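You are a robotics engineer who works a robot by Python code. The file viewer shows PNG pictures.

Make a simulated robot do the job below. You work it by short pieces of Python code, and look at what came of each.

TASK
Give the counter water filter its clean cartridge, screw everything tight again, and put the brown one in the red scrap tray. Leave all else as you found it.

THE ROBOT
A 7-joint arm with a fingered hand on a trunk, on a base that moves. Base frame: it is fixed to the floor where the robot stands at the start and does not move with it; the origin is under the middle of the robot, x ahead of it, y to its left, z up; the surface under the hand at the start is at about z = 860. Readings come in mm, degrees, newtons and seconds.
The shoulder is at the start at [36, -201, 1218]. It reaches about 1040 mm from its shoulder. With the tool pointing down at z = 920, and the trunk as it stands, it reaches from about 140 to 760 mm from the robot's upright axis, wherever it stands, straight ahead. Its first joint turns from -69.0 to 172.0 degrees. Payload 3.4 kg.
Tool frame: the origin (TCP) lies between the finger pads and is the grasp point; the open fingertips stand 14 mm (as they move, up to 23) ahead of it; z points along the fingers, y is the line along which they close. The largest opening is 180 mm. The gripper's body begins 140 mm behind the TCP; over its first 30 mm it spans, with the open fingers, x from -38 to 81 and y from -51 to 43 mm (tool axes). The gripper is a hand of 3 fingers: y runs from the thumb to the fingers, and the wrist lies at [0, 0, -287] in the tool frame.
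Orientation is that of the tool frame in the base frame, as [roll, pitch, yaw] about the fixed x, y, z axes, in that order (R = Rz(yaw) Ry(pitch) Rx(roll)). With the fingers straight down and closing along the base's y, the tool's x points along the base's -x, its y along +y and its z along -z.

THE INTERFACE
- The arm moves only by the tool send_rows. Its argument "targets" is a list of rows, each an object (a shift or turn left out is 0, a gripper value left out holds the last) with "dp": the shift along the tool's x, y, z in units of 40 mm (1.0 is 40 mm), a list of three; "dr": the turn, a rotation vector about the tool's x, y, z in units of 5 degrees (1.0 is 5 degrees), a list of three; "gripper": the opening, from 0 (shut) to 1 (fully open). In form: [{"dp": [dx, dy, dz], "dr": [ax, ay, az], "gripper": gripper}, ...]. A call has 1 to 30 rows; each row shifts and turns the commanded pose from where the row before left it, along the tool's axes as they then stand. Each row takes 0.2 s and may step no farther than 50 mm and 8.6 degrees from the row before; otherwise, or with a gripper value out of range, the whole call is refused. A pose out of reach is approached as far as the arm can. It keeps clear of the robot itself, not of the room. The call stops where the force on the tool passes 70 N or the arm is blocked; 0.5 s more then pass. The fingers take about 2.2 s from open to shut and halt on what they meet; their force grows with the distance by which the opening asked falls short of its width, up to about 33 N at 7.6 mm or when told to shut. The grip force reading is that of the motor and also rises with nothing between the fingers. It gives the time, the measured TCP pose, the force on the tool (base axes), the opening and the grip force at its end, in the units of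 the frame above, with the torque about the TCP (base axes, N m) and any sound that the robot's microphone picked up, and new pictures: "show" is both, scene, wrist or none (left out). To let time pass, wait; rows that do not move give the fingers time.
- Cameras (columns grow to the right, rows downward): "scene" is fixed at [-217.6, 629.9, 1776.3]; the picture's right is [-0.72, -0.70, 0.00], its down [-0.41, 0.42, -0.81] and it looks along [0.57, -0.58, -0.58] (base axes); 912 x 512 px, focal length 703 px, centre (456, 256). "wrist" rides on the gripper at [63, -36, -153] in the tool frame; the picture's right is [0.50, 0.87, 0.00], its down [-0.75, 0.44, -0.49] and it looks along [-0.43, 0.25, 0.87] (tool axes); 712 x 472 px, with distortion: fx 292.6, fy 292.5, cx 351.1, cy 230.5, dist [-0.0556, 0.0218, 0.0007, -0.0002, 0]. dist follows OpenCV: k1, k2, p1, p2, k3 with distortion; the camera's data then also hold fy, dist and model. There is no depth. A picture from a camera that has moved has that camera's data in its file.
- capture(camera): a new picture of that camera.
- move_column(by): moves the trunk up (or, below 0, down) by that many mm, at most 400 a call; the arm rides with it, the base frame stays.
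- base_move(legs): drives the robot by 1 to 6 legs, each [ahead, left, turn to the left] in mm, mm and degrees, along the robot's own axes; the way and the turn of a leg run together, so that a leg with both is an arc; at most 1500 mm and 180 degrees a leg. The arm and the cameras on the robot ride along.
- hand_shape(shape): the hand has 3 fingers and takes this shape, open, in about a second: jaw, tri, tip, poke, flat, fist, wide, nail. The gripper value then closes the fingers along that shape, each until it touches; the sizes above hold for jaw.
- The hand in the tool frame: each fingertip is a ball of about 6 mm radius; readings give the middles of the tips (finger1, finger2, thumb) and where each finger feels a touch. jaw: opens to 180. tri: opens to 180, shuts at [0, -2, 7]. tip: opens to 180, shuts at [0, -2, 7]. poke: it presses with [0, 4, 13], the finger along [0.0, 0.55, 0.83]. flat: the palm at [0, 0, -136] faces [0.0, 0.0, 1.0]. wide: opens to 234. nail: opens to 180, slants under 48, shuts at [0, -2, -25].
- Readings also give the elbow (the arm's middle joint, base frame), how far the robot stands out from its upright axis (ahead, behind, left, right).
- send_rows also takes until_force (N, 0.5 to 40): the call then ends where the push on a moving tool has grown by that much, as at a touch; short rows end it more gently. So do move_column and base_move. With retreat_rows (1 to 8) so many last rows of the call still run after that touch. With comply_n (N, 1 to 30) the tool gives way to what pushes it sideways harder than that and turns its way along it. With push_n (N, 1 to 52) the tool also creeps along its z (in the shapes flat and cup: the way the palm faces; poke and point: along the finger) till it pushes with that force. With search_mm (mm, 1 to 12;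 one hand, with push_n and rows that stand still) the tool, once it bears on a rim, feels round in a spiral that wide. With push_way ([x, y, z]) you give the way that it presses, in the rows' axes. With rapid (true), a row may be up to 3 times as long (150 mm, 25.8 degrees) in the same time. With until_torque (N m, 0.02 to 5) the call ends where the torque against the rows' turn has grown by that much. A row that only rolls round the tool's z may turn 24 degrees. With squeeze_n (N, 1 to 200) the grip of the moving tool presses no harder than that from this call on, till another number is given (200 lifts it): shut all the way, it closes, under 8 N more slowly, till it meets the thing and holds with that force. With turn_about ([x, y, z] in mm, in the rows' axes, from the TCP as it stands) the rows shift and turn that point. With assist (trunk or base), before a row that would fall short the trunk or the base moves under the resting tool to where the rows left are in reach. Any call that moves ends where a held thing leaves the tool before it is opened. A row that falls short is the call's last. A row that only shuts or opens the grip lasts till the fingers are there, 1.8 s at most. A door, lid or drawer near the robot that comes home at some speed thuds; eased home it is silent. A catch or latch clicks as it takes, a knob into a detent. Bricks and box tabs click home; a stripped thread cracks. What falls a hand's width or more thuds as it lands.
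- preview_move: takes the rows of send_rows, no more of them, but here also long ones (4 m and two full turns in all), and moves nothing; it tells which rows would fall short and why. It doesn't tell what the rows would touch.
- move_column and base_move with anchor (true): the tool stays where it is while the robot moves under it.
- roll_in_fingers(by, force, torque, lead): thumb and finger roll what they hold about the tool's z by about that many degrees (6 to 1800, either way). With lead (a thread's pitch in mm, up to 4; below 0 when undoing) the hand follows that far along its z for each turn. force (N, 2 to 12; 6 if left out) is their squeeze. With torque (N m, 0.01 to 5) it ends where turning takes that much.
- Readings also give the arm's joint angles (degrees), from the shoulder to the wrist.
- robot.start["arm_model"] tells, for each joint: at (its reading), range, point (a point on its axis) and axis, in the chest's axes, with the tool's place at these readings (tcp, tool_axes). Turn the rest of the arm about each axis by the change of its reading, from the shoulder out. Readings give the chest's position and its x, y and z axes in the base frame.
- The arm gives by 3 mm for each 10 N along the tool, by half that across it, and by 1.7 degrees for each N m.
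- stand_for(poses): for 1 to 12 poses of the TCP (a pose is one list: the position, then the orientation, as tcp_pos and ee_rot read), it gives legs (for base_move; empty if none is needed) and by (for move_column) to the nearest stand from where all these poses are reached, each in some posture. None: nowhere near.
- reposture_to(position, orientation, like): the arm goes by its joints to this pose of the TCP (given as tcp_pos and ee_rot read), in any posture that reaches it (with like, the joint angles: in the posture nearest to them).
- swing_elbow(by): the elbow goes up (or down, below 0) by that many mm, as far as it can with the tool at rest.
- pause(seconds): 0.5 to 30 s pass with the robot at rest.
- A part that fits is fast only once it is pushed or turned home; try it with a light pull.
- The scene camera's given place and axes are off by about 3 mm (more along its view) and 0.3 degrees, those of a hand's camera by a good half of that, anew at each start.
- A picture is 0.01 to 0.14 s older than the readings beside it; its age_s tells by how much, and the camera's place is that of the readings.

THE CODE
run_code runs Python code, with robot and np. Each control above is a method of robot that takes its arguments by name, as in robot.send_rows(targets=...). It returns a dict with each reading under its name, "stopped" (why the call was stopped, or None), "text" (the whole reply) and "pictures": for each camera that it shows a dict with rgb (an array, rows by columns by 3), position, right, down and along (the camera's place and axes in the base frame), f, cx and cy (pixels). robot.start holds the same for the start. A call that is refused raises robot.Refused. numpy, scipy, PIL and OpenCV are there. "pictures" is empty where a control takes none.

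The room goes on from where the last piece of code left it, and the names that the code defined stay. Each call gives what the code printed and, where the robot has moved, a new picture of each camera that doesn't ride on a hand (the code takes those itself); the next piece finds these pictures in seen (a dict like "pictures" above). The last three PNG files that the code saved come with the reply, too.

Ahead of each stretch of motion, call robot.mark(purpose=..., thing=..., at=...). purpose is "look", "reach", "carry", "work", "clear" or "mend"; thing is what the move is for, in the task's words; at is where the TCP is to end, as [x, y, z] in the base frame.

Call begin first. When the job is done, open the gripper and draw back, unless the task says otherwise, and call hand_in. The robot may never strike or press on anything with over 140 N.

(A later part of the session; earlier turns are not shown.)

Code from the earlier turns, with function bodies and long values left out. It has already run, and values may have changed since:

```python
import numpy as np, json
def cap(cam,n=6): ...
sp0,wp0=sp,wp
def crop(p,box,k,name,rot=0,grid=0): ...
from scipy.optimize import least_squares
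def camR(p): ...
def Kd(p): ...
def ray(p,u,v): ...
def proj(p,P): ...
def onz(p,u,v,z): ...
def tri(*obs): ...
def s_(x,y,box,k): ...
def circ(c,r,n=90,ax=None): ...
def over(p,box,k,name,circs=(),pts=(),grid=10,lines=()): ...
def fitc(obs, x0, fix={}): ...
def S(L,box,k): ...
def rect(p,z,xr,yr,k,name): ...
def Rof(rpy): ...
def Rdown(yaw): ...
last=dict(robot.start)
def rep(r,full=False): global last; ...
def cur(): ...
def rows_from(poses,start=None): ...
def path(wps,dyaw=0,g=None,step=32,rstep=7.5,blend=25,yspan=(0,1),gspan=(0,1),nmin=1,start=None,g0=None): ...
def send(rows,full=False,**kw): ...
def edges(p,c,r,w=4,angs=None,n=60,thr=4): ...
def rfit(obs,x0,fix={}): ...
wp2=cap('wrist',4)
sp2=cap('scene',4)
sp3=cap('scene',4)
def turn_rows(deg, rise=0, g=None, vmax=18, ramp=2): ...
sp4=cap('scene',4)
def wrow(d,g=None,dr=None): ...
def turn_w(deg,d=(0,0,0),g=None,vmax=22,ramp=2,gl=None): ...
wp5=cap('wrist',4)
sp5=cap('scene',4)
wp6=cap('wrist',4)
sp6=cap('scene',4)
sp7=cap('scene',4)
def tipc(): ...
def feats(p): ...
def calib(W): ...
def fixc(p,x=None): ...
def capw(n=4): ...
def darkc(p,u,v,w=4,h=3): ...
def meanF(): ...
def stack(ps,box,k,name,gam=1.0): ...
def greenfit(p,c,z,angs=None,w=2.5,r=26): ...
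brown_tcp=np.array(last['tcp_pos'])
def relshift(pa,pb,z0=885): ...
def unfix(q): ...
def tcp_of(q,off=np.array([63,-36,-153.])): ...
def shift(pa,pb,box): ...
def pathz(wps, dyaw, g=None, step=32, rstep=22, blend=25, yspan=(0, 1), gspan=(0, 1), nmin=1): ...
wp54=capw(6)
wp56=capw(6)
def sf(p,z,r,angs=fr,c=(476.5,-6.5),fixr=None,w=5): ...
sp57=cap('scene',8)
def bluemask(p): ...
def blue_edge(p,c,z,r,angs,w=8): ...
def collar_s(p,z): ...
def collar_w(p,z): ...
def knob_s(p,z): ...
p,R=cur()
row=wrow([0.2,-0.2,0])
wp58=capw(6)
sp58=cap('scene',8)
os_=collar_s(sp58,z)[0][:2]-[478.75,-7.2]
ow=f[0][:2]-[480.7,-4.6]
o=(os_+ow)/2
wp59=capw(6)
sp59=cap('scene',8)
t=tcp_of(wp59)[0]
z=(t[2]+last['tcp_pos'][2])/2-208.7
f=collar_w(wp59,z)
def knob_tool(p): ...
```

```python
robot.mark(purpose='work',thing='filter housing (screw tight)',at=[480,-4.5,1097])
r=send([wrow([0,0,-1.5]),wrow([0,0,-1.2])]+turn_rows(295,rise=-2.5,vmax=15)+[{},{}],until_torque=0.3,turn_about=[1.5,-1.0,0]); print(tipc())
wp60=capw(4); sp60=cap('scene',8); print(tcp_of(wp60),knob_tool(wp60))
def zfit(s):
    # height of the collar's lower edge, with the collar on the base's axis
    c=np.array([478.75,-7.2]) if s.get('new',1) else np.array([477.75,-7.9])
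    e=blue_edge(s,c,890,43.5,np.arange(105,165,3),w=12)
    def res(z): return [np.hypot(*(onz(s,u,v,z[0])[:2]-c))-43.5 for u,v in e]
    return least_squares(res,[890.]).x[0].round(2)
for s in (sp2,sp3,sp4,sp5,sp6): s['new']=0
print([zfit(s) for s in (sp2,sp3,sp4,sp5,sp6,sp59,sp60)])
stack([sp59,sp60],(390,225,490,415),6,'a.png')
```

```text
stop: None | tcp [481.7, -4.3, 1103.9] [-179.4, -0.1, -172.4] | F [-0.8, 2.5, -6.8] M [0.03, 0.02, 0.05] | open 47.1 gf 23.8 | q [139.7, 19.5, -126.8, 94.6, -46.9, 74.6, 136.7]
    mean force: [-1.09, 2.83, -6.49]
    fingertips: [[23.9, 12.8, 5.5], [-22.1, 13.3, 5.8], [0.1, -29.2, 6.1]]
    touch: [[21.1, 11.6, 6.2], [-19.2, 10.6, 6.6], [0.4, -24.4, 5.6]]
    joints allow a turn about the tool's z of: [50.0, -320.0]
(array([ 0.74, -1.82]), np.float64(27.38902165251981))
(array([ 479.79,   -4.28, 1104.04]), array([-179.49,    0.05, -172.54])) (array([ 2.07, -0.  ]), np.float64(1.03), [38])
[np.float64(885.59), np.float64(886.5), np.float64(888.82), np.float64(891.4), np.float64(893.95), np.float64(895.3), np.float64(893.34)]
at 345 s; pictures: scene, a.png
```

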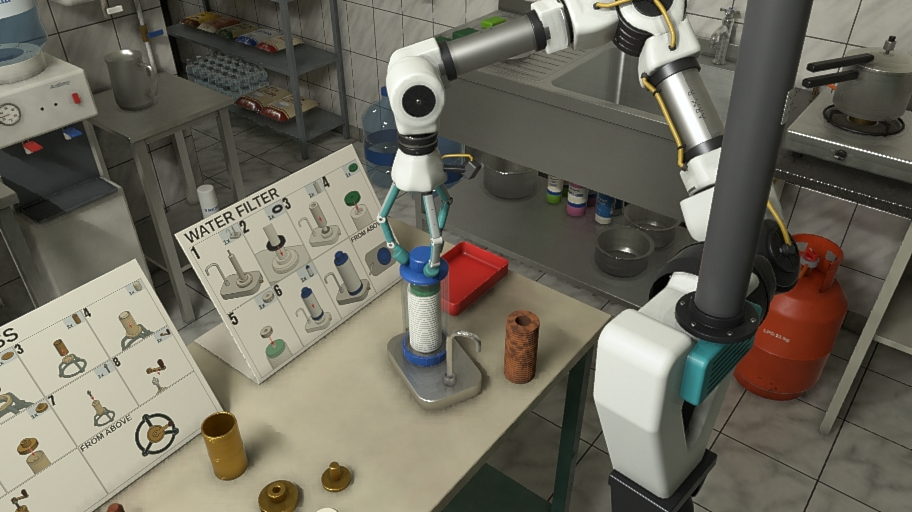

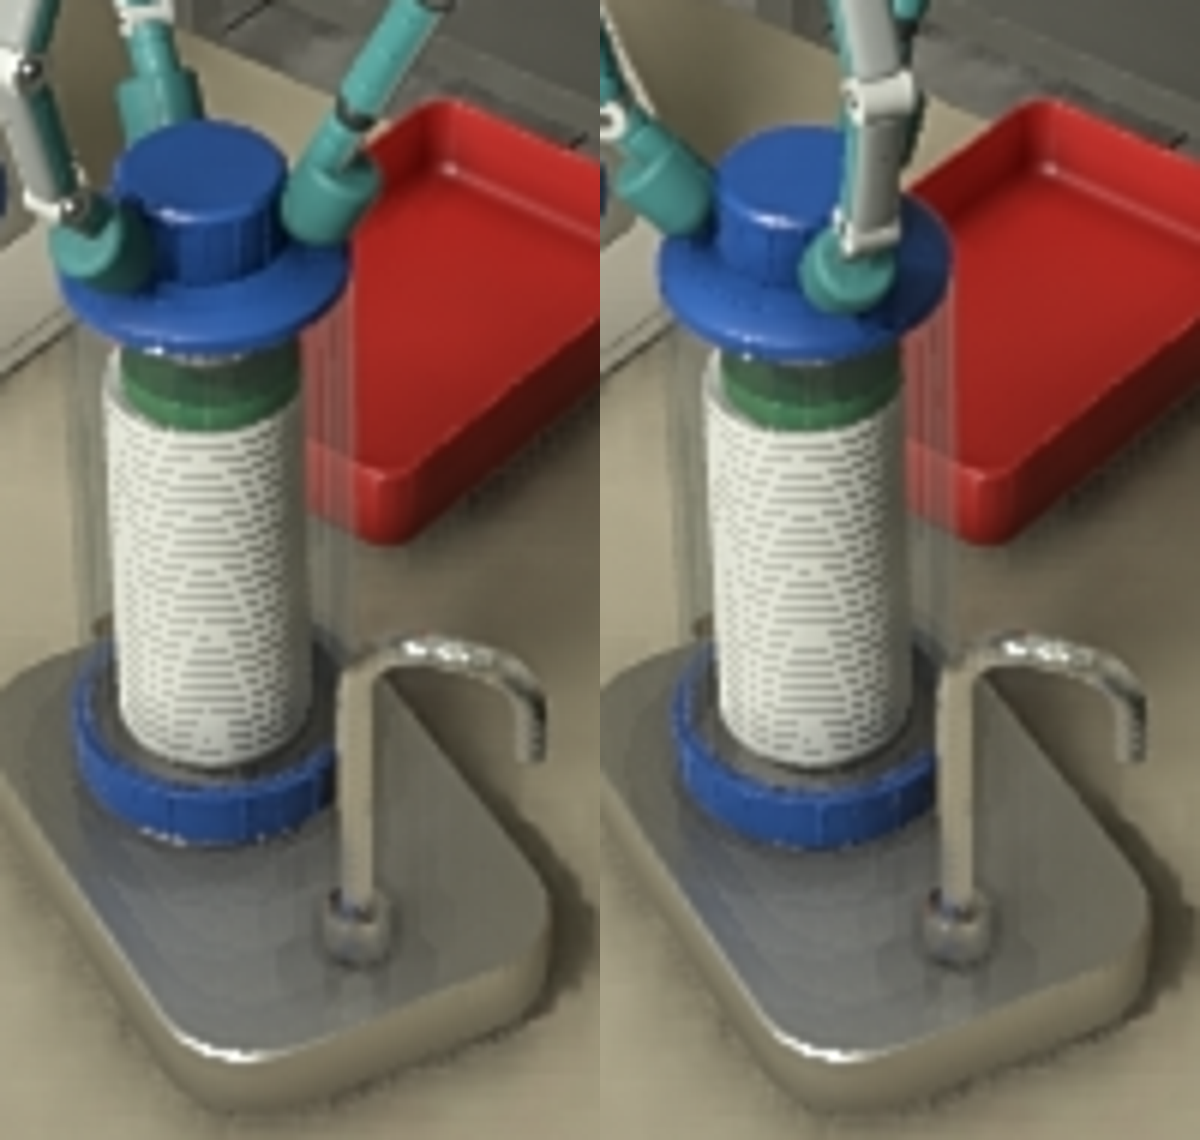

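```python
def level_row(g=None,d=(0,0,0)):
    p,R=cur(); yaw=R.as_euler('xyz',degrees=True)[2]; row=wrow(d,g=g)
    row['dr']=((R.inv()*Rdown(yaw)).as_rotvec(degrees=True)*[1,1,0]/5).tolist(); return row
for k in range(2):
    r=send([level_row(62,(-1.2,-0.4,-3.0)) if k==0 else wrow([0,0,0],g=62)]+turn_w(-295,(0,0,0))+[{'gripper':50/180},{'gripper':40/180}]); c,rr=tipc(); print(c,rr)
    if np.linalg.norm(c)>3.5 or rr>29: break
    r=send(turn_rows(295,rise=-2.5,vmax=18)+[{},{}],until_torque=0.15,turn_about=[c[0]*0.6,c[1]*0.6,0])
    s=cap('scene',4); print('collar z',zfit(s),tipc())
    if r['stopped'] or np.linalg.norm(meanF())>7: break
wp61=capw(4); sp61=cap('scene',8); print(tcp_of(wp61),knob_tool(wp61))
stack([sp60,sp61],(390,225,490,415),6,'a.png')
```

```text
stop: None | tcp [479.1, -5.5, 1101.8] [179.8, 0.0, 122.5] | F [-1.9, 0.1, 0.9] M [0.03, -0.05, 0.02] | open 47.1 gf 32.4 | q [111.6, 25.8, -88.2, 92.6, -73.2, 98.7, -144.1]
    mean force: [-0.96, -0.92, -0.32]
    fingertips: [[23.0, 12.7, 6.0], [-22.7, 14.0, 6.4], [0.0, -25.7, 4.9]]
    touch: [[21.0, 11.3, 5.7], [-21.3, 12.5, 6.1], [-0.9, -23.0, 4.9]]
    joints allow a turn about the tool's z of: [340.0, -30.0]
[-0.22  0.52] 26.217713251511448
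stop: None | tcp [479.3, -6.3, 1099.9] [179.9, 0.1, -172.4] | F [-1.3, -2.8, -0.5] M [0.08, 0.01, 0.04] | open 47.2 gf 30.8 | q [138.6, 20.3, -125.9, 95.1, -48.0, 74.3, 137.4]
    mean force: [-0.81, -2.5, 0.5]
    fingertips: [[23.0, 13.3, 5.6], [-22.7, 14.0, 6.4], [0.0, -25.7, 4.9]]
    touch: [[20.8, 12.4, 5.9], [-20.3, 12.7, 5.3], [0.6, -23.0, 5.3]]
    joints allow a turn about the tool's z of: [50.0, -320.0]
collar z 891.06 (array([-0.05,  0.61]), np.float64(26.31141818942107))
stop: None | tcp [479.0, -5.8, 1100.3] [179.8, -0.1, 122.7] | F [-2.0, -0.2, -0.5] M [0.07, -0.03, -0.03] | open 46.9 gf 32.2 | q [110.6, 25.9, -87.5, 92.8, -73.9, 99.1, -144.2]
    mean force: [-1.5, 0.06, -0.31]
    fingertips: [[21.8, 12.8, 5.7], [-22.7, 14.0, 6.4], [0.0, -25.7, 4.9]]
    touch: [[20.6, 12.4, 5.8], [-19.9, 11.2, 6.4], [-0.6, -23.2, 4.2]]
    joints allow a turn about the tool's z of: [340.0, -30.0]
[-0.81  0.18] 25.891198363040758
stop: None | tcp [479.4, -6.0, 1098.3] [-179.9, 0.2, -172.2] | F [0.4, -0.8, 0.2] M [0.08, 0.05, 0.09] | open 46.9 gf 30.2 | q [137.8, 20.7, -124.9, 95.2, -49.2, 74.8, 137.8]
    mean force: [0.29, -0.73, -0.16]
    fingertips: [[23.2, 14.8, 5.1], [-22.7, 14.0, 6.4], [0.1, -25.0, 4.9]]
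    touch: [[20.6, 12.8, 6.4], [-20.3, 13.1, 6.4], [-0.6, -22.3, 4.6]]
    joints allow a turn about the tool's z of: [50.0, -320.0]
collar z 888.81 (array([0.48, 1.38]), np.float64(26.38761417442448))
(array([ 478.63,   -6.7 , 1097.45]), array([-179.99,    0.14, -172.23])) (array([0.41, 1.84]), np.float64(1.11), [44])
at 365 s; pictures: scene, a.png
```

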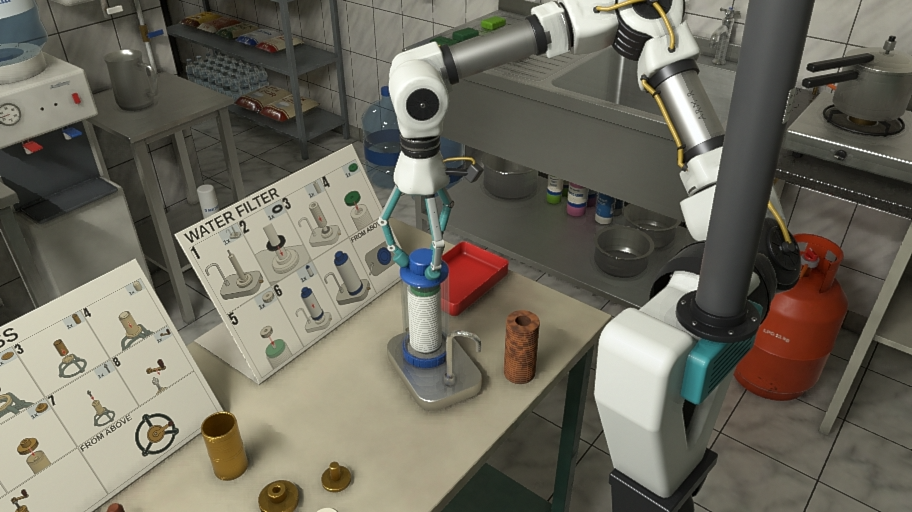

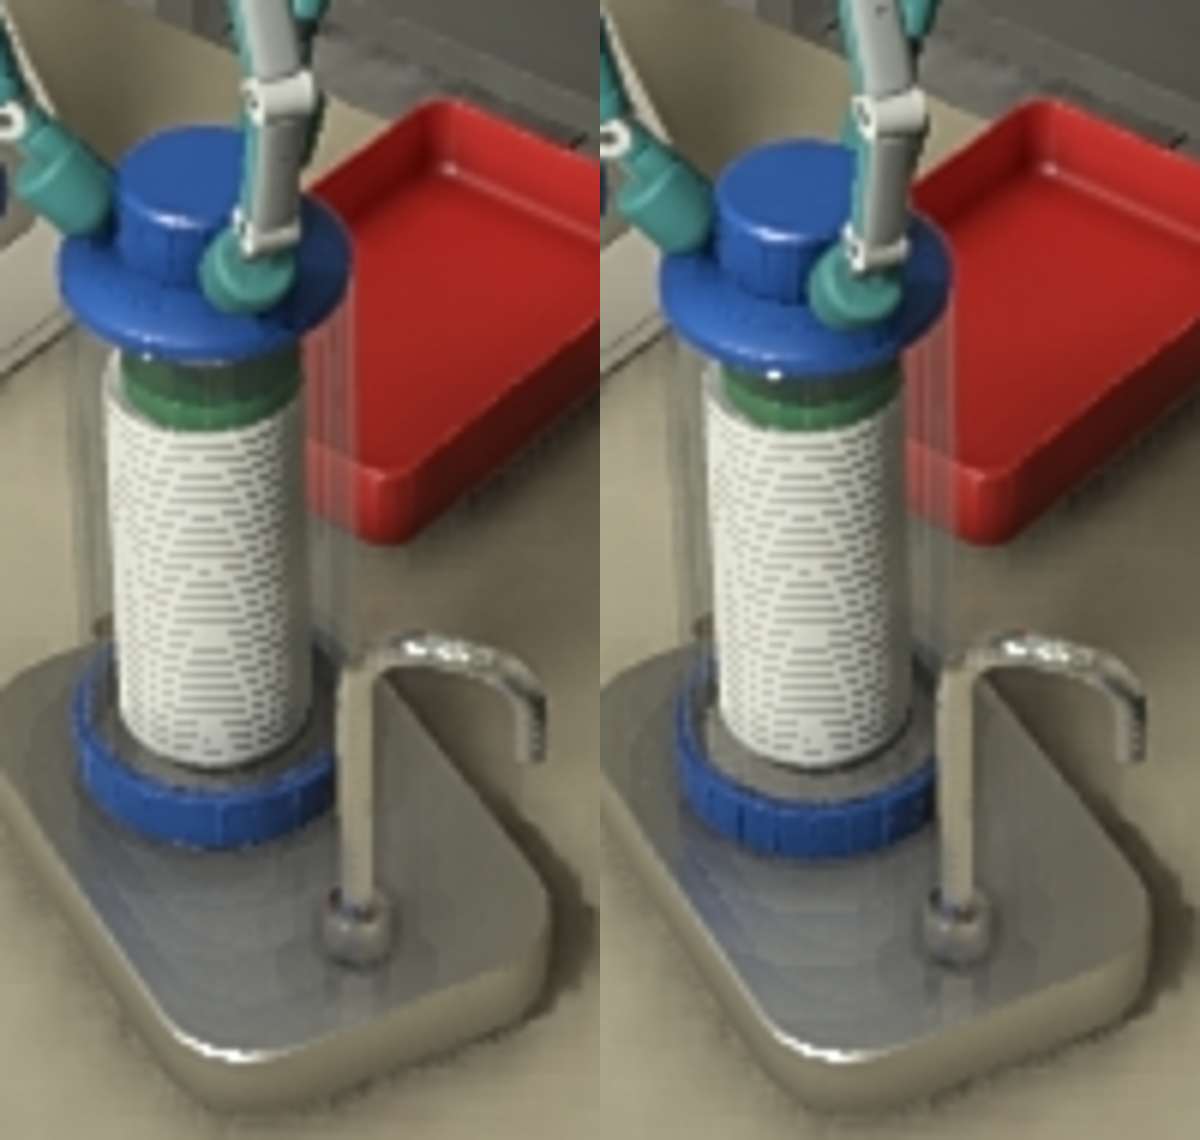

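```python
r=send([wrow([0,0.3,-0.5],g=62)]+turn_w(-300,(0,0,0))+[{'gripper':50/180},{'gripper':39/180}]); c,rr=tipc(); print(c,rr)
if np.linalg.norm(c)<3.5 and rr<29:
    rows=turn_rows(320,rise=-3.0,vmax=14,ramp=3); print(len(rows))
    r=send(rows+[{},{}],until_torque=0.22,turn_about=[c[0]*0.6,c[1]*0.6,0])
wp62=capw(4); sp62=cap('scene',8); print(tcp_of(wp62),knob_tool(wp62),'collar z',zfit(sp62),[shift(sp61,sp62,bx) for bx in ((410,388,485,415),(468,338,486,358))])
stack([sp61,sp62],(390,225,490,415),6,'a.png')
```

```text
stop: None | tcp [480.7, -4.2, 1097.2] [179.6, 0.0, 127.6] | F [-2.5, 0.0, 0.0] M [0.05, -0.04, -0.04] | open 46.0 gf 31.3 | q [111.4, 26.0, -87.9, 93.0, -73.6, 98.7, -149.0]
    mean force: [-0.58, 0.3, 0.3]
    fingertips: [[23.2, 14.8, 5.1], [-22.1, 13.5, 6.2], [0.2, -26.0, 6.1]]
    touch: [[20.7, 11.8, 6.1], [-19.4, 12.1, 5.9], [-0.8, -23.5, 4.8]]
    joints allow a turn about the tool's z of: [350.0, -20.0]
[0.94 0.46] 26.47455651578466
26
stop: stopped in row 23: the torque grew by the amount asked; the commanded pose is now the measured one | tcp [479.5, -4.7, 1095.9] [179.7, -0.1, -144.8] | F [-2.3, -1.3, 0.0] M [0.0, -0.05, 0.04] | open 47.2 gf 31.2 | q [133.7, 22.4, -119.4, 94.7, -53.3, 78.2, 113.2]
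    fingertips: [[19.8, 15.4, 4.0], [-25.7, 12.3, 5.9], [0.4, -27.4, 4.9]]
    touch: [[17.3, 14.5, 5.6], [-21.3, 10.3, 5.6], [-0.9, -23.6, 5.0]]
    joints allow a turn about the tool's z of: [70.0, -290.0]
    stopped in row 23: the torque grew by the amount asked; the commanded pose is now the measured one
(array([ 477.96,   -6.28, 1095.3 ]), array([ 179.7 ,   -0.08, -144.85])) (array([0.02, 1.4 ]), np.float64(0.63), [40]) collar z 886.75 [([-0.009999999776482582, -0.019999999552965164], 1.0), ([-0.009999999776482582, 0.07999999821186066], 0.99)]
at 376 s; pictures: scene, a.png
```

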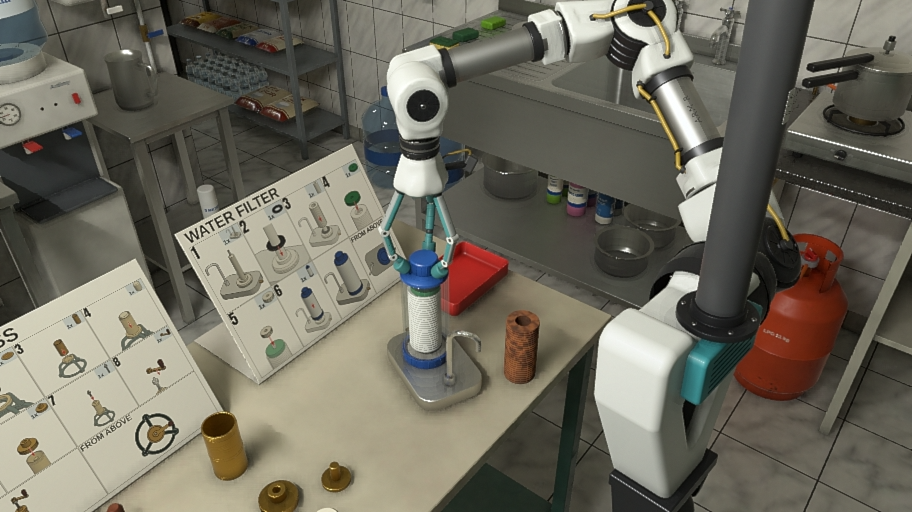

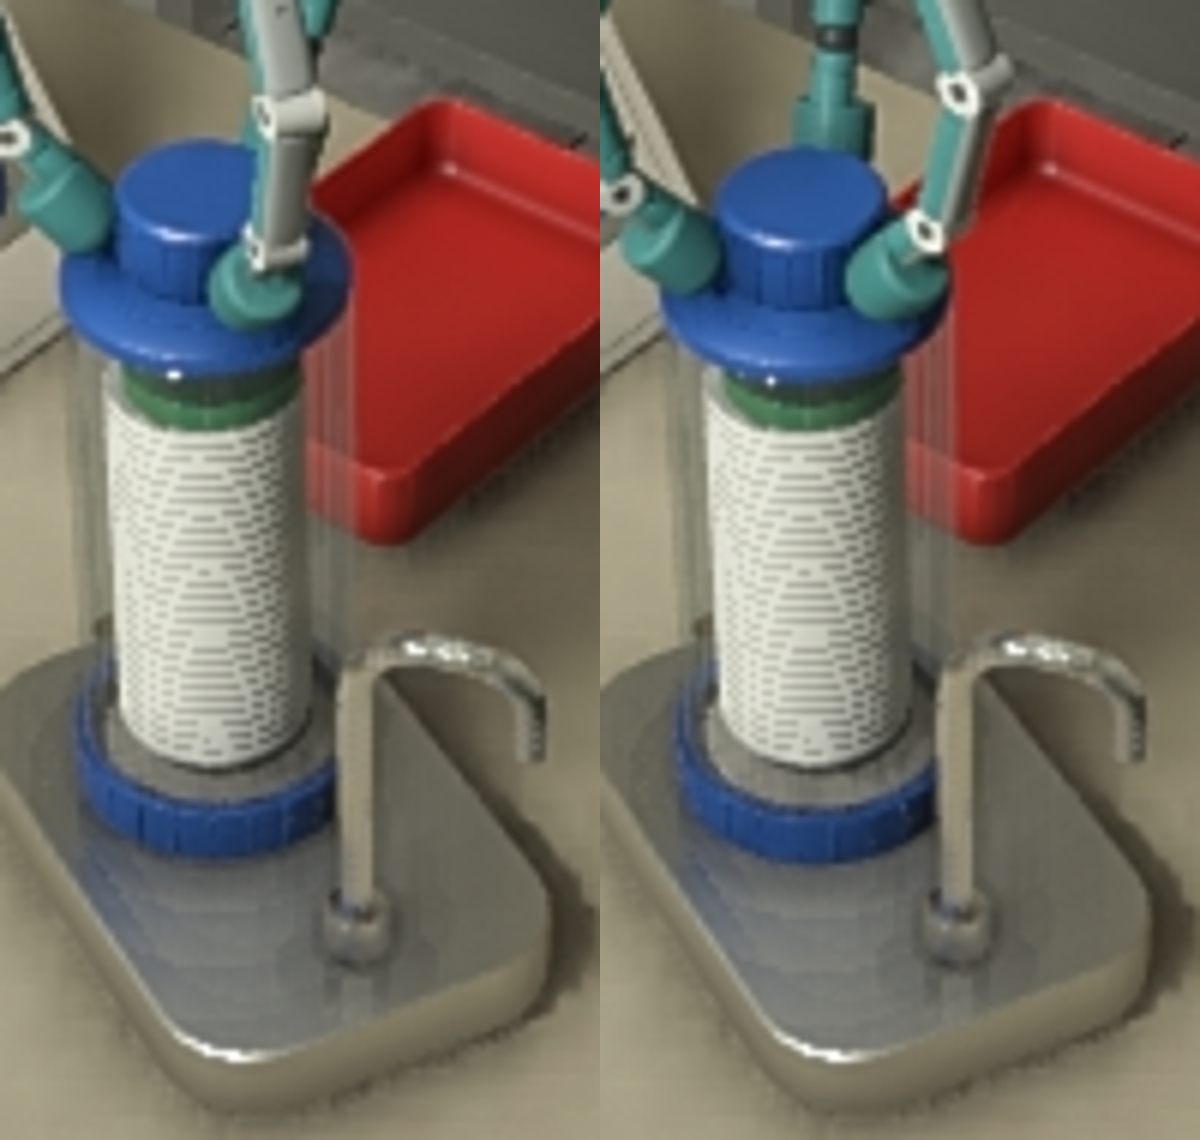

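```python
r=send([wrow([-0.2,-0.1,-1.5],dr=2),wrow([0,0,-1.5],dr=3)]+[{'dr':[0,0,0.6]}]*8+[{},{}],until_torque=0.6); print(tipc())
wp63=capw(6); sp63=cap('scene',8); print(tcp_of(wp63),'collar z',zfit(sp63),[shift(sp61,sp63,bx) for bx in ((410,388,485,415),(468,338,486,358))])
stack([wp62,wp63],(300,150,405,255),7,'a.png',0.6)
```

```text
stop: stopped in row 7: the torque grew by the amount asked; the commanded pose is now the measured one | tcp [481.7, -3.4, 1094.9] [179.7, 0.1, -159.9] | F [1.5, 0.3, -0.1] M [-0.09, 0.05, 0.65] | open 47.2 gf 32.6 | q [135.8, 21.4, -122.6, 94.7, -51.0, 75.9, 126.7]
    fingertips: [[27.8, 9.1, 5.9], [-18.7, 15.6, 5.6], [0.4, -27.4, 4.9]]
    touch: [[23.7, 9.4, 6.4], [-15.8, 13.6, 5.0], [0.2, -23.6, 5.6]]
    joints allow a turn about the tool's z of: [60.0, -310.0]
    stopped in row 7: the torque grew by the amount asked; the commanded pose is now the measured one
(array([ 2.74, -0.62]), np.float64(26.88181407339643))
(array([ 482.1 ,   -4.16, 1094.76]), array([ 179.63,    0.21, -160.04])) collar z 886.47 [([0.0, 0.009999999776482582], 1.0), ([-0.019999999552965164, -0.019999999552965164], 0.99)]
at 378 s; pictures: scene, a.png
```

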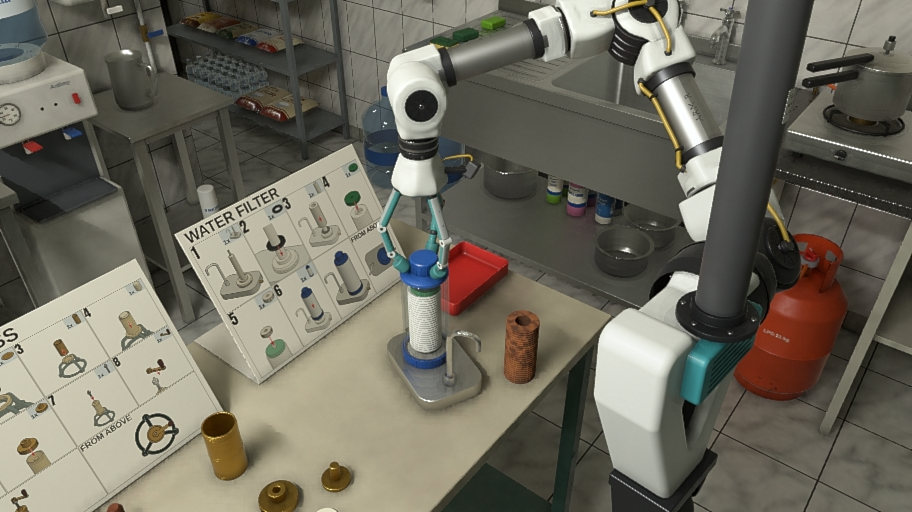

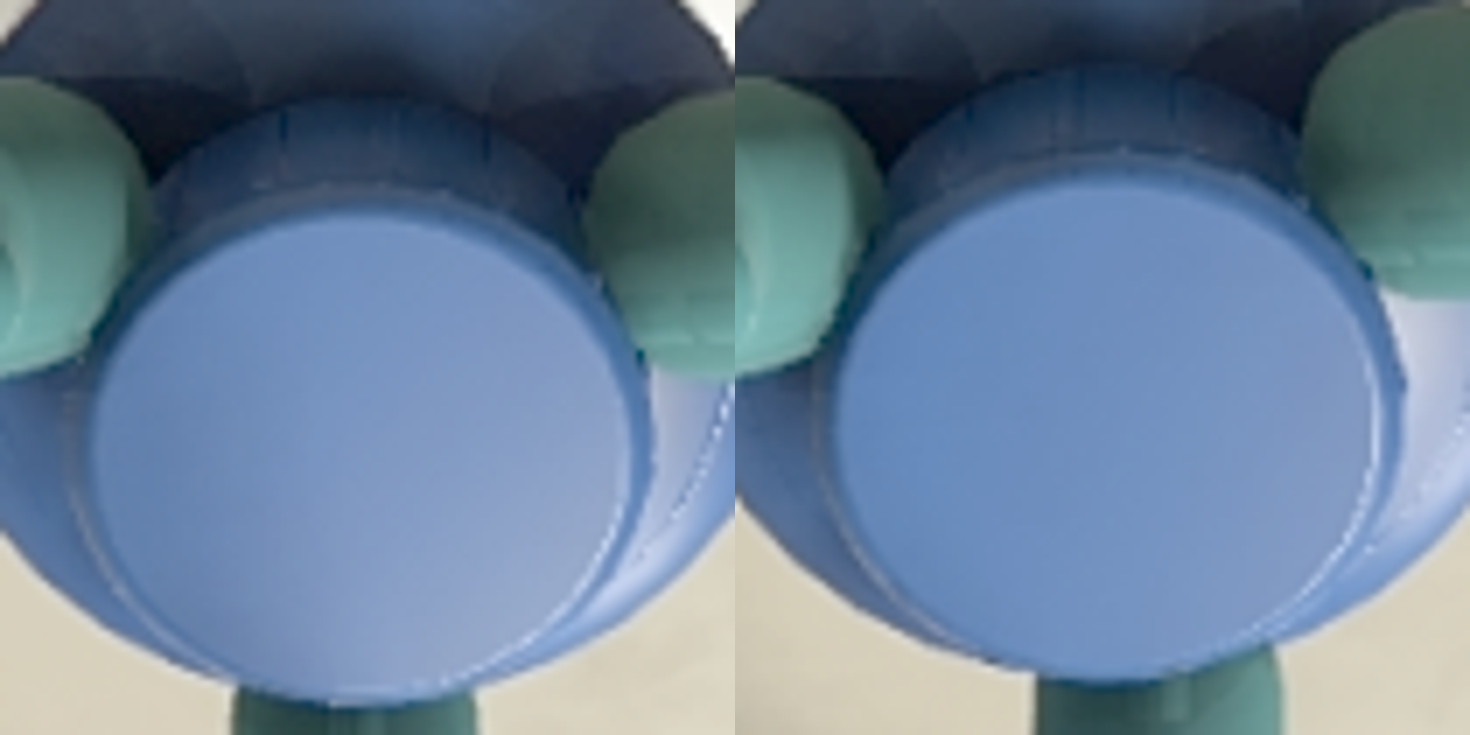

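```python
c,rr=tipc()
r=send([wrow([0,0,-1.5],dr=1),wrow([0,0,-1.5],dr=1.5)]+[{'dr':[0,0,0.4]}]*8+[{},{}],until_torque=0.3,turn_about=[c[0]*0.7,c[1]*0.7,0]); print(tipc())
wp64=capw(6); sp64=cap('scene',8); print(tcp_of(wp64),'collar z',zfit(sp64),[shift(sp61,sp64,bx) for bx in ((410,388,485,415),(468,338,486,358))])
stack([wp63,wp64],(300,150,405,255),7,'a.png',0.6); stack([sp0,sp64],(385,235,490,415),6,'b.png')
```

```text
stop: stopped in row 4: the torque grew by the amount asked; the commanded pose is now the measured one | tcp [481.4, -3.5, 1094.9] [179.8, 0.1, -160.0] | F [1.0, -0.1, 1.1] M [-0.07, 0.03, 0.89] | open 46.7 gf 33.3 | q [135.6, 21.3, -122.5, 94.5, -51.0, 76.1, 126.7]
    fingertips: [[26.2, 9.2, 6.4], [-19.9, 14.2, 4.8], [0.4, -27.4, 4.9]]
    touch: [[24.3, 9.4, 6.0], [-17.3, 12.9, 4.8], [-0.4, -23.6, 5.0]]
    joints allow a turn about the tool's z of: [60.0, -310.0]
    stopped in row 4: the torque grew by the amount asked; the commanded pose is now the measured one
(array([ 1.78, -0.98]), np.float64(26.45982028319961))
(array([ 481.8 ,   -4.26, 1094.83]), array([ 179.65,    0.09, -160.1 ])) collar z 886.44 [([0.019999999552965164, 0.009999999776482582], 1.0), ([-0.029999999329447746, -0.029999999329447746], 0.99)]
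at 380 s; pictures: scene, a.png, b.png
```

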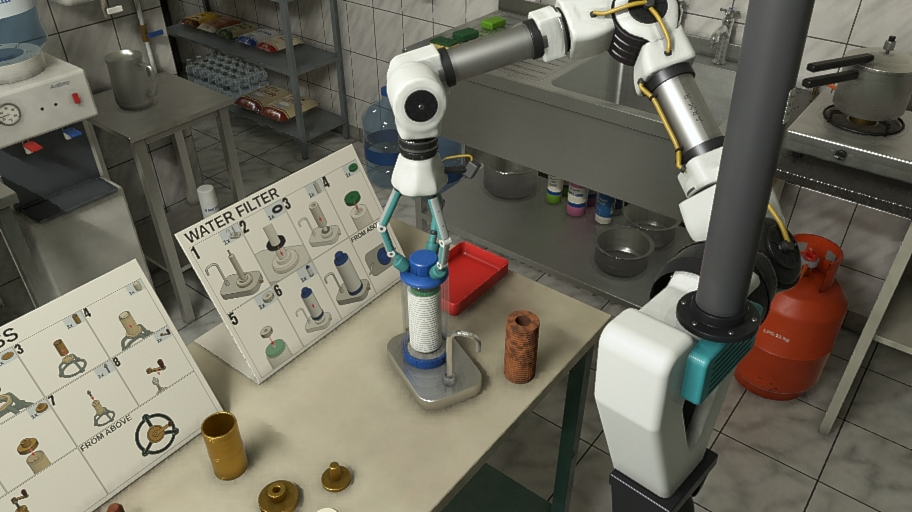

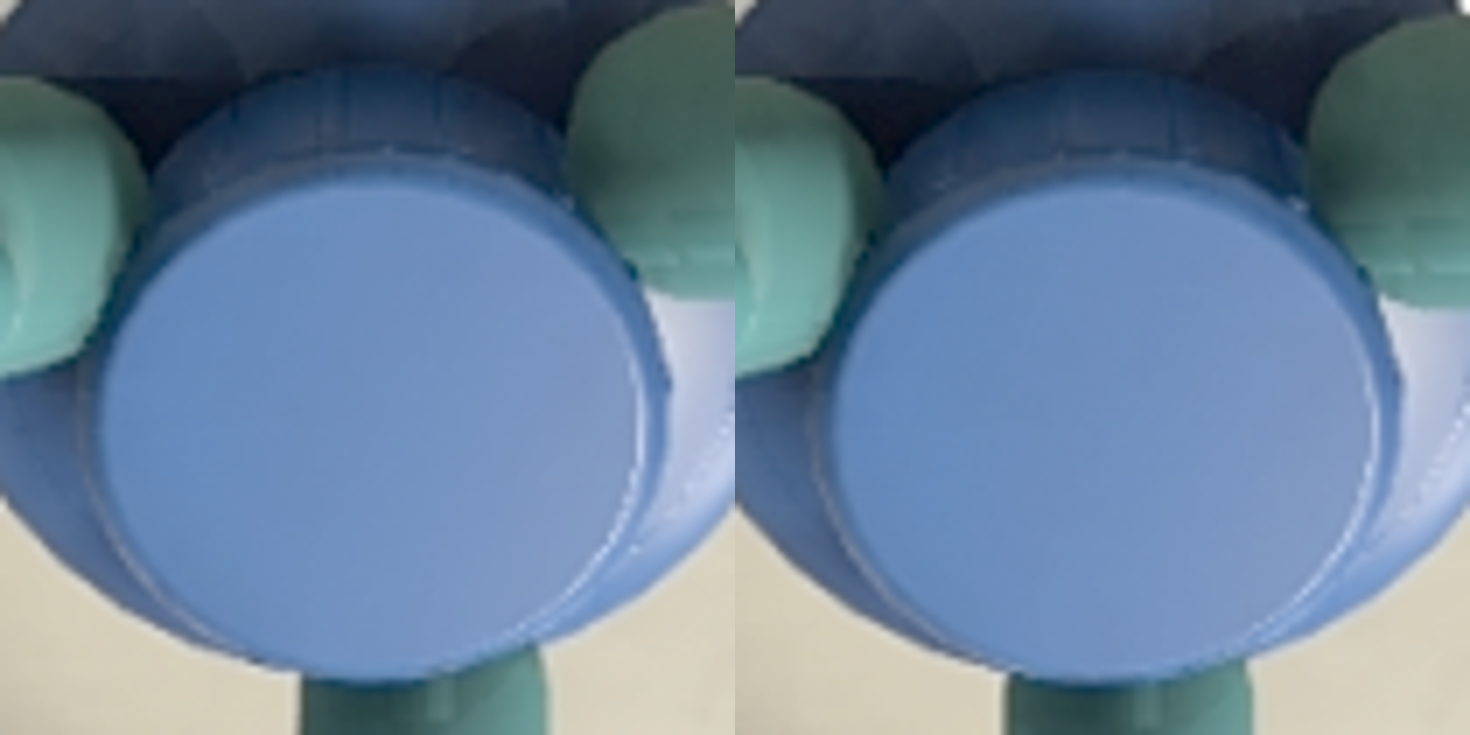

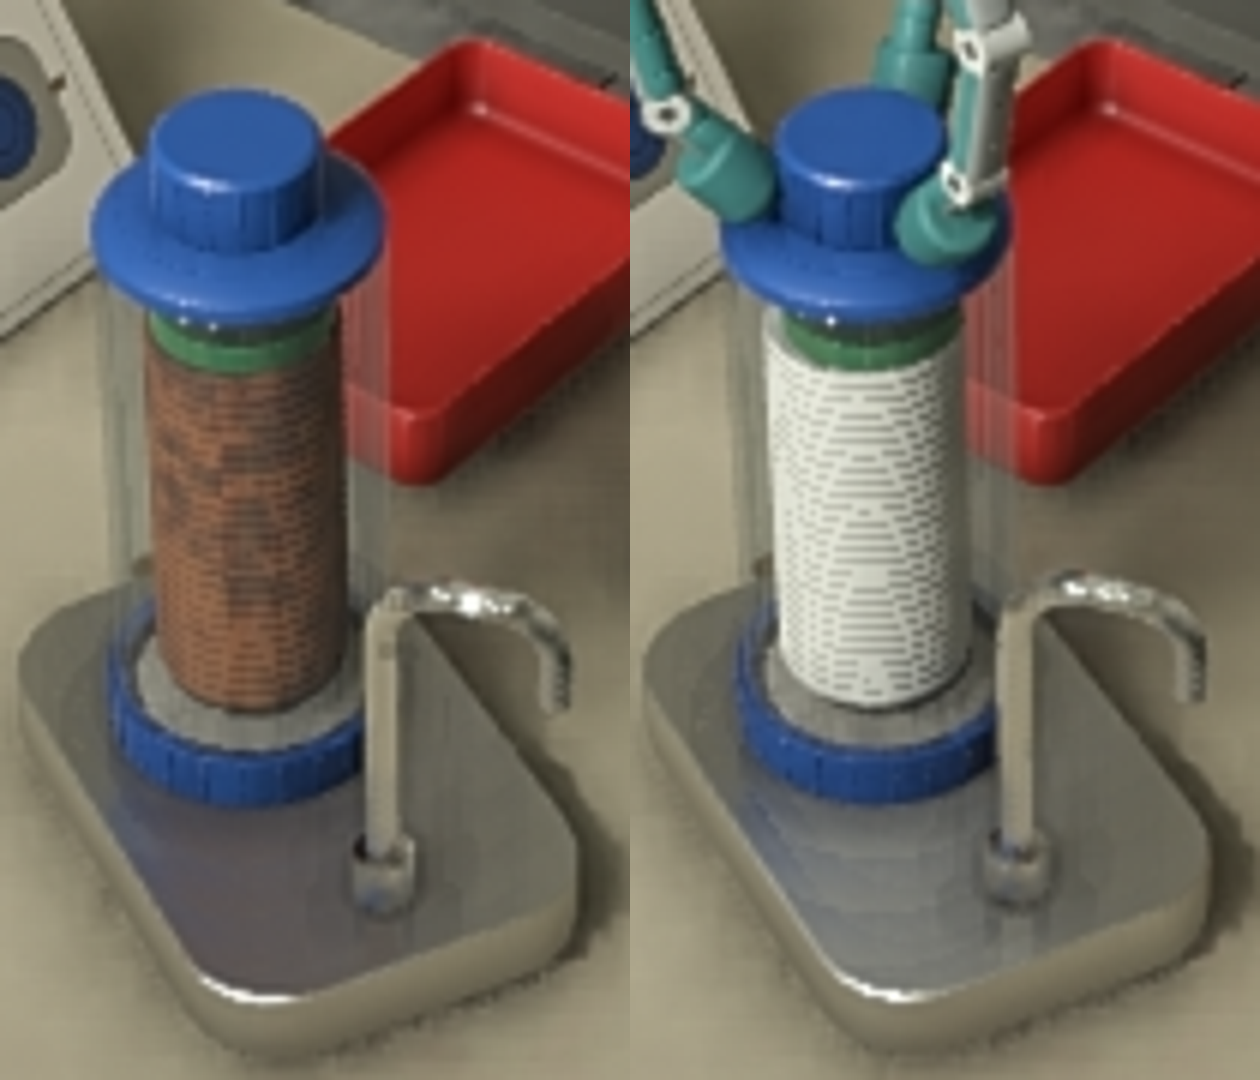

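```python
c,rr=tipc()
r=send([{'dr':[0,0,0.4]}]*4+[{},{}],until_torque=0.45,turn_about=[c[0]*0.7,c[1]*0.7,0]); print(tipc())
wp65=capw(6); sp65=cap('scene',8); print(tcp_of(wp65),'collar z',zfit(sp65),[shift(sp61,sp65,bx) for bx in ((410,388,485,415),(468,338,486,358))])
stack([wp64,wp65],(300,150,405,255),7,'a.png',0.6); stack([sp64,sp65],(395,335,455,380),12,'b.png',0.7)
```

```text
stop: None | tcp [482.5, -3.1, 1095.3] [179.9, 0.4, -167.2] | F [1.9, -1.1, 0.0] M [-0.04, 0.08, 1.18] | open 46.4 gf 33.0 | q [136.5, 20.8, -123.7, 94.6, -50.3, 75.3, 133.4]
    mean force: [1.44, -1.23, 0.86]
    fingertips: [[28.0, 6.4, 7.2], [-18.1, 15.2, 4.9], [0.4, -27.4, 4.9]]
    touch: [[26.1, 7.0, 6.5], [-16.2, 13.6, 5.2], [0.7, -23.5, 5.1]]
    joints allow a turn about the tool's z of: [50.0, -320.0]
(array([ 2.68, -1.09]), np.float64(26.405654084861574))
(array([ 481.3 ,   -4.65, 1094.86]), array([ 179.83,    0.32, -167.24])) collar z 886.57 [([-0.09000000357627869, -0.009999999776482582], 1.0), ([-0.20000000298023224, 0.03999999910593033], 0.93)]
at 382 s; pictures: scene, a.png, b.png
```

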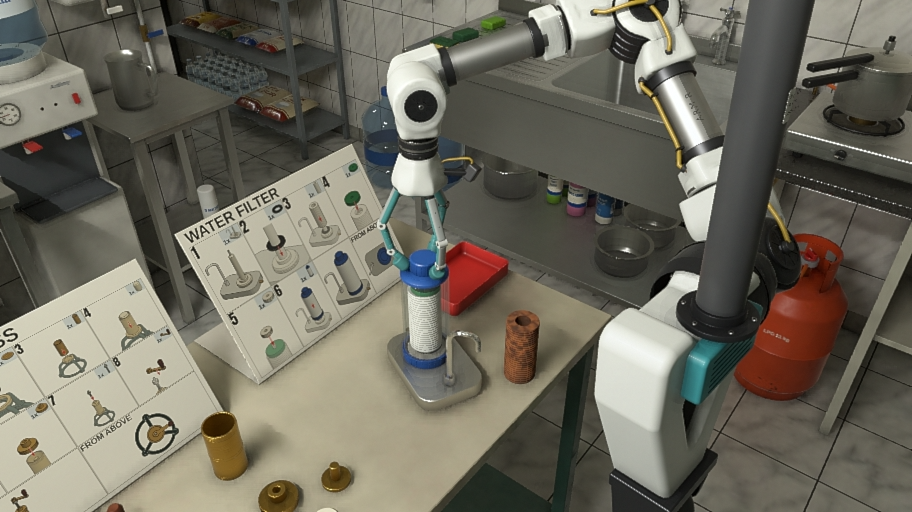

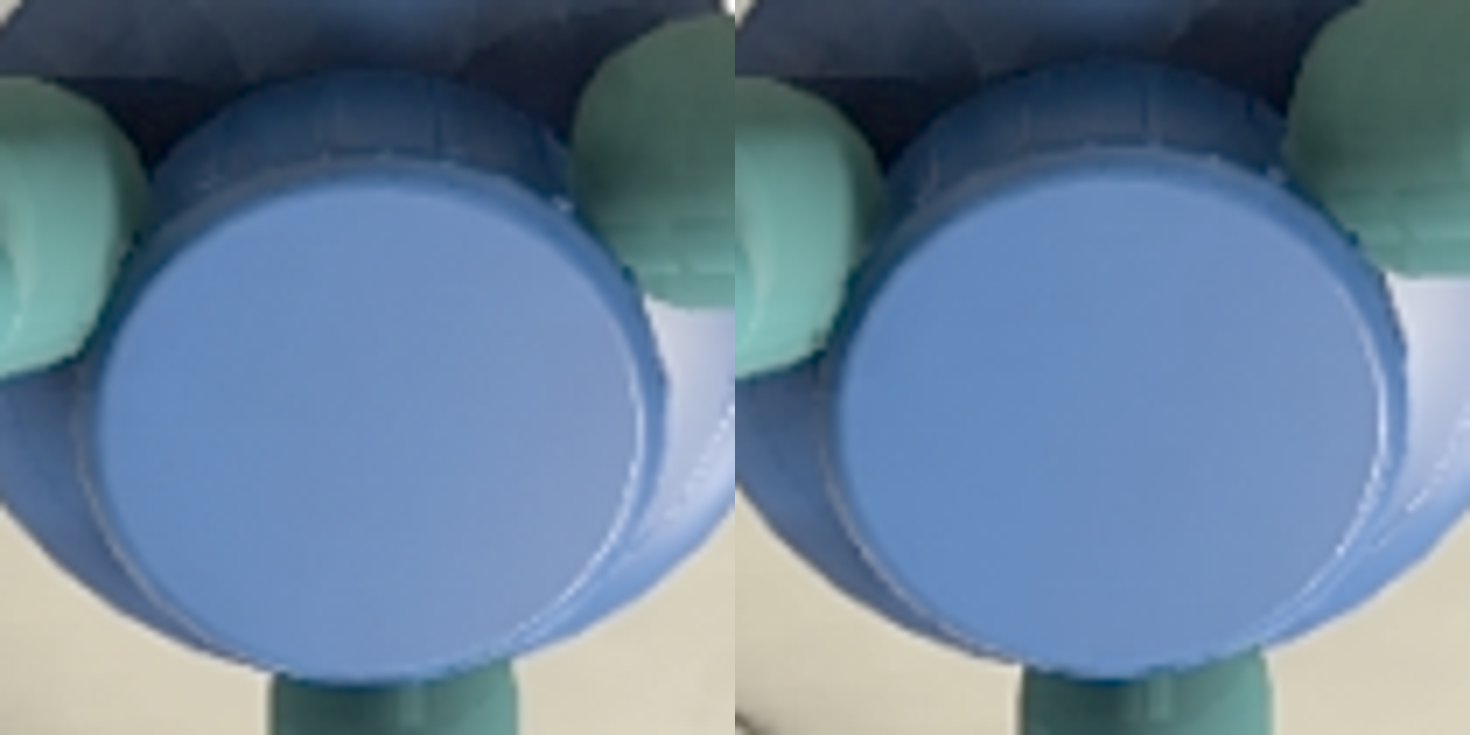

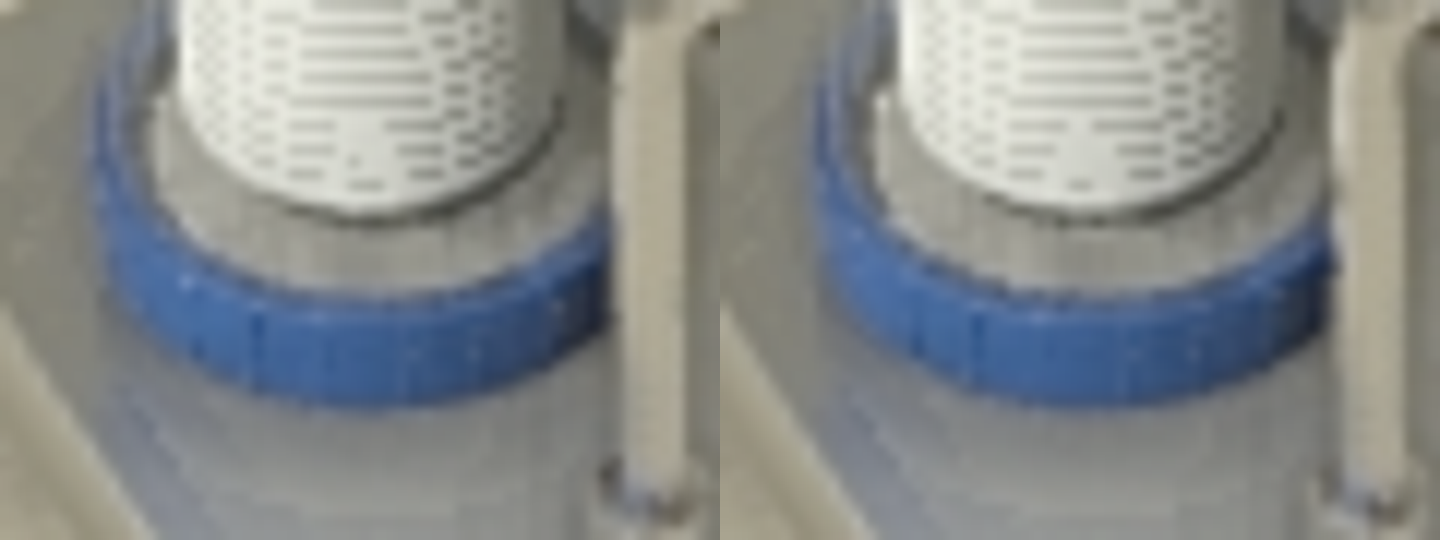

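```python
print(cur())
p=cap('scene',1)
from PIL import Image
Image.fromarray(p['rgb']).resize((1824,1024),Image.LANCZOS).save('scene_now.png')
print(last.keys())
print(last['text'])
```

```text
(array([ 482.5,   -3.1, 1095.3]), Rotation.from_matrix(array([[-0.98, -0.22,  0.01],
                            [-0.22,  0.98,  0.  ],
                            [-0.01,  0.  , -1.  ]])))
dict_keys(['stopped', 'text', 'clock', 'tcp_pos', 'ee_rot', 'contact_force', 'mean force', 'moment', 'opening', 'gripper_force', 'shape', 'fingertips', 'touch', 'joint angles', 'elbow', "joints allow a turn about the tool's z of", 'trunk travel left (down, up)', 'robot x, y, heading', 'stands out', 'chest position', 'chest axes', 'pictures'])
clock: 382.3
tcp_pos: [482.5, -3.1, 1095.3]
ee_rot: [179.9, 0.4, -167.2]
contact_force: [1.9, -1.1, 0.0]
mean force: [1.44, -1.23, 0.86]
moment: [-0.04, 0.08, 1.18]
opening: 46.4
gripper_force: 33.0
shape: jaw
fingertips: [[28.0, 6.4, 7.2], [-18.1, 15.2, 4.9], [0.4, -27.4, 4.9]]
touch: [[26.1, 7.0, 6.5], [-16.2, 13.6, 5.2], [0.7, -23.5, 5.1]]
joint angles: [136.5, 20.8, -123.7, 94.6, -50.3, 75.3, 133.4]
elbow: [315.2, -313.3, 1452.7]
joints allow a turn about the tool's z of: [50.0, -320.0]
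trunk travel left (down, up): [-321.0, 221.0]
robot x, y, heading: [2.0, -0.7, 0.1]
stands out: [589.0, 256.0, 239.0, 399.0]
chest position: [20.8, -4.0, 1213.8]
chest axes: [[0.9983, 0.0002, -0.0587], [0.0, 1.0, 0.0032], [0.0587, -0.0032, 0.9983]]
at 382 s; pictures: scene_now.png
```

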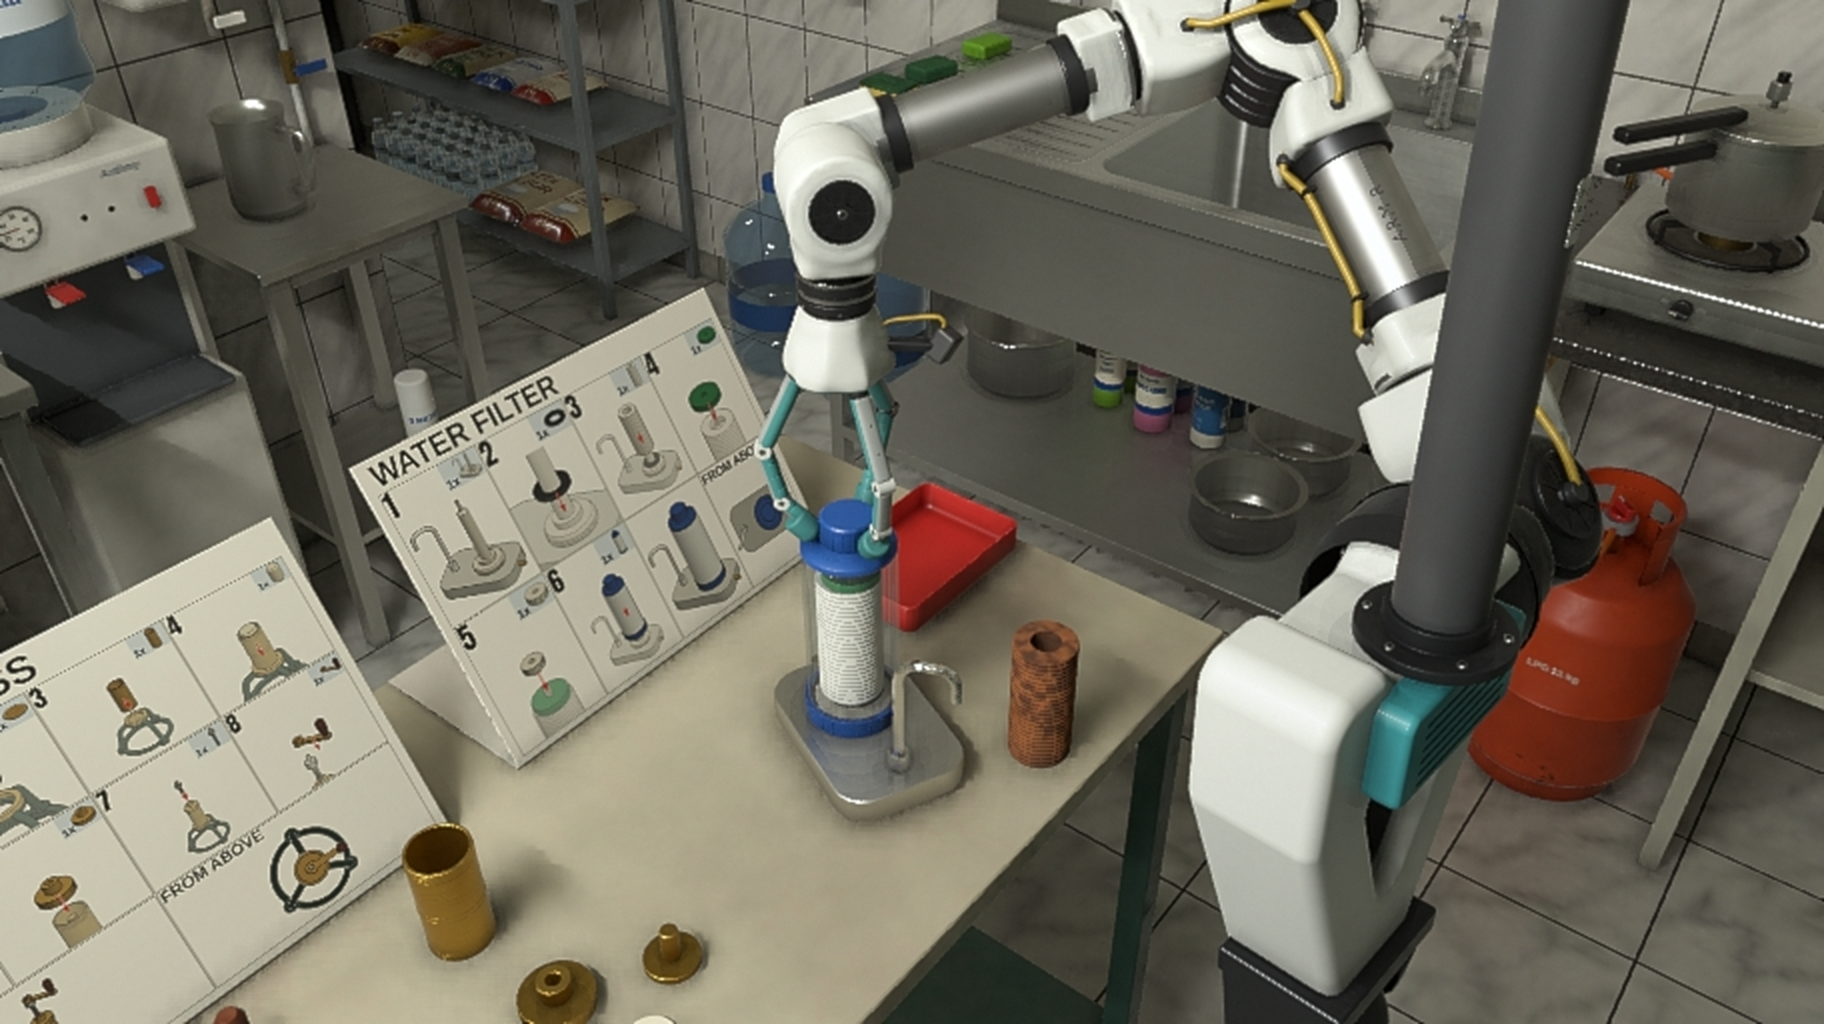

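```python
p0,R0=cur()
rows=path([[p0[0],p0[1],1150],[brown_tcp[0],brown_tcp[1],1135],[brown_tcp[0],brown_tcp[1],965],[brown_tcp[0],brown_tcp[1],1040],[605,-225,1040],[605,-225,968]],step=60,g=76)
print(len(rows))
print(robot.preview_move(targets=rows)['text'])
p=cap('scene',6)
over(p,(420,220,560,400),7,'tray.png',circs=[((brown_tcp[0],brown_tcp[1],985),28.5),((brown_tcp[0],brown_tcp[1],860),28.5),((605,-225,863),28.5)])
```

```text
17
every row is in reach
fingertips at the last pose, as now bent (base frame): [[567.0, -228.0, 960.0], [610.0, -212.0, 961.0], [600.0, -256.0, 961.0]]
at 382 s; pictures: scene, tray.png
```

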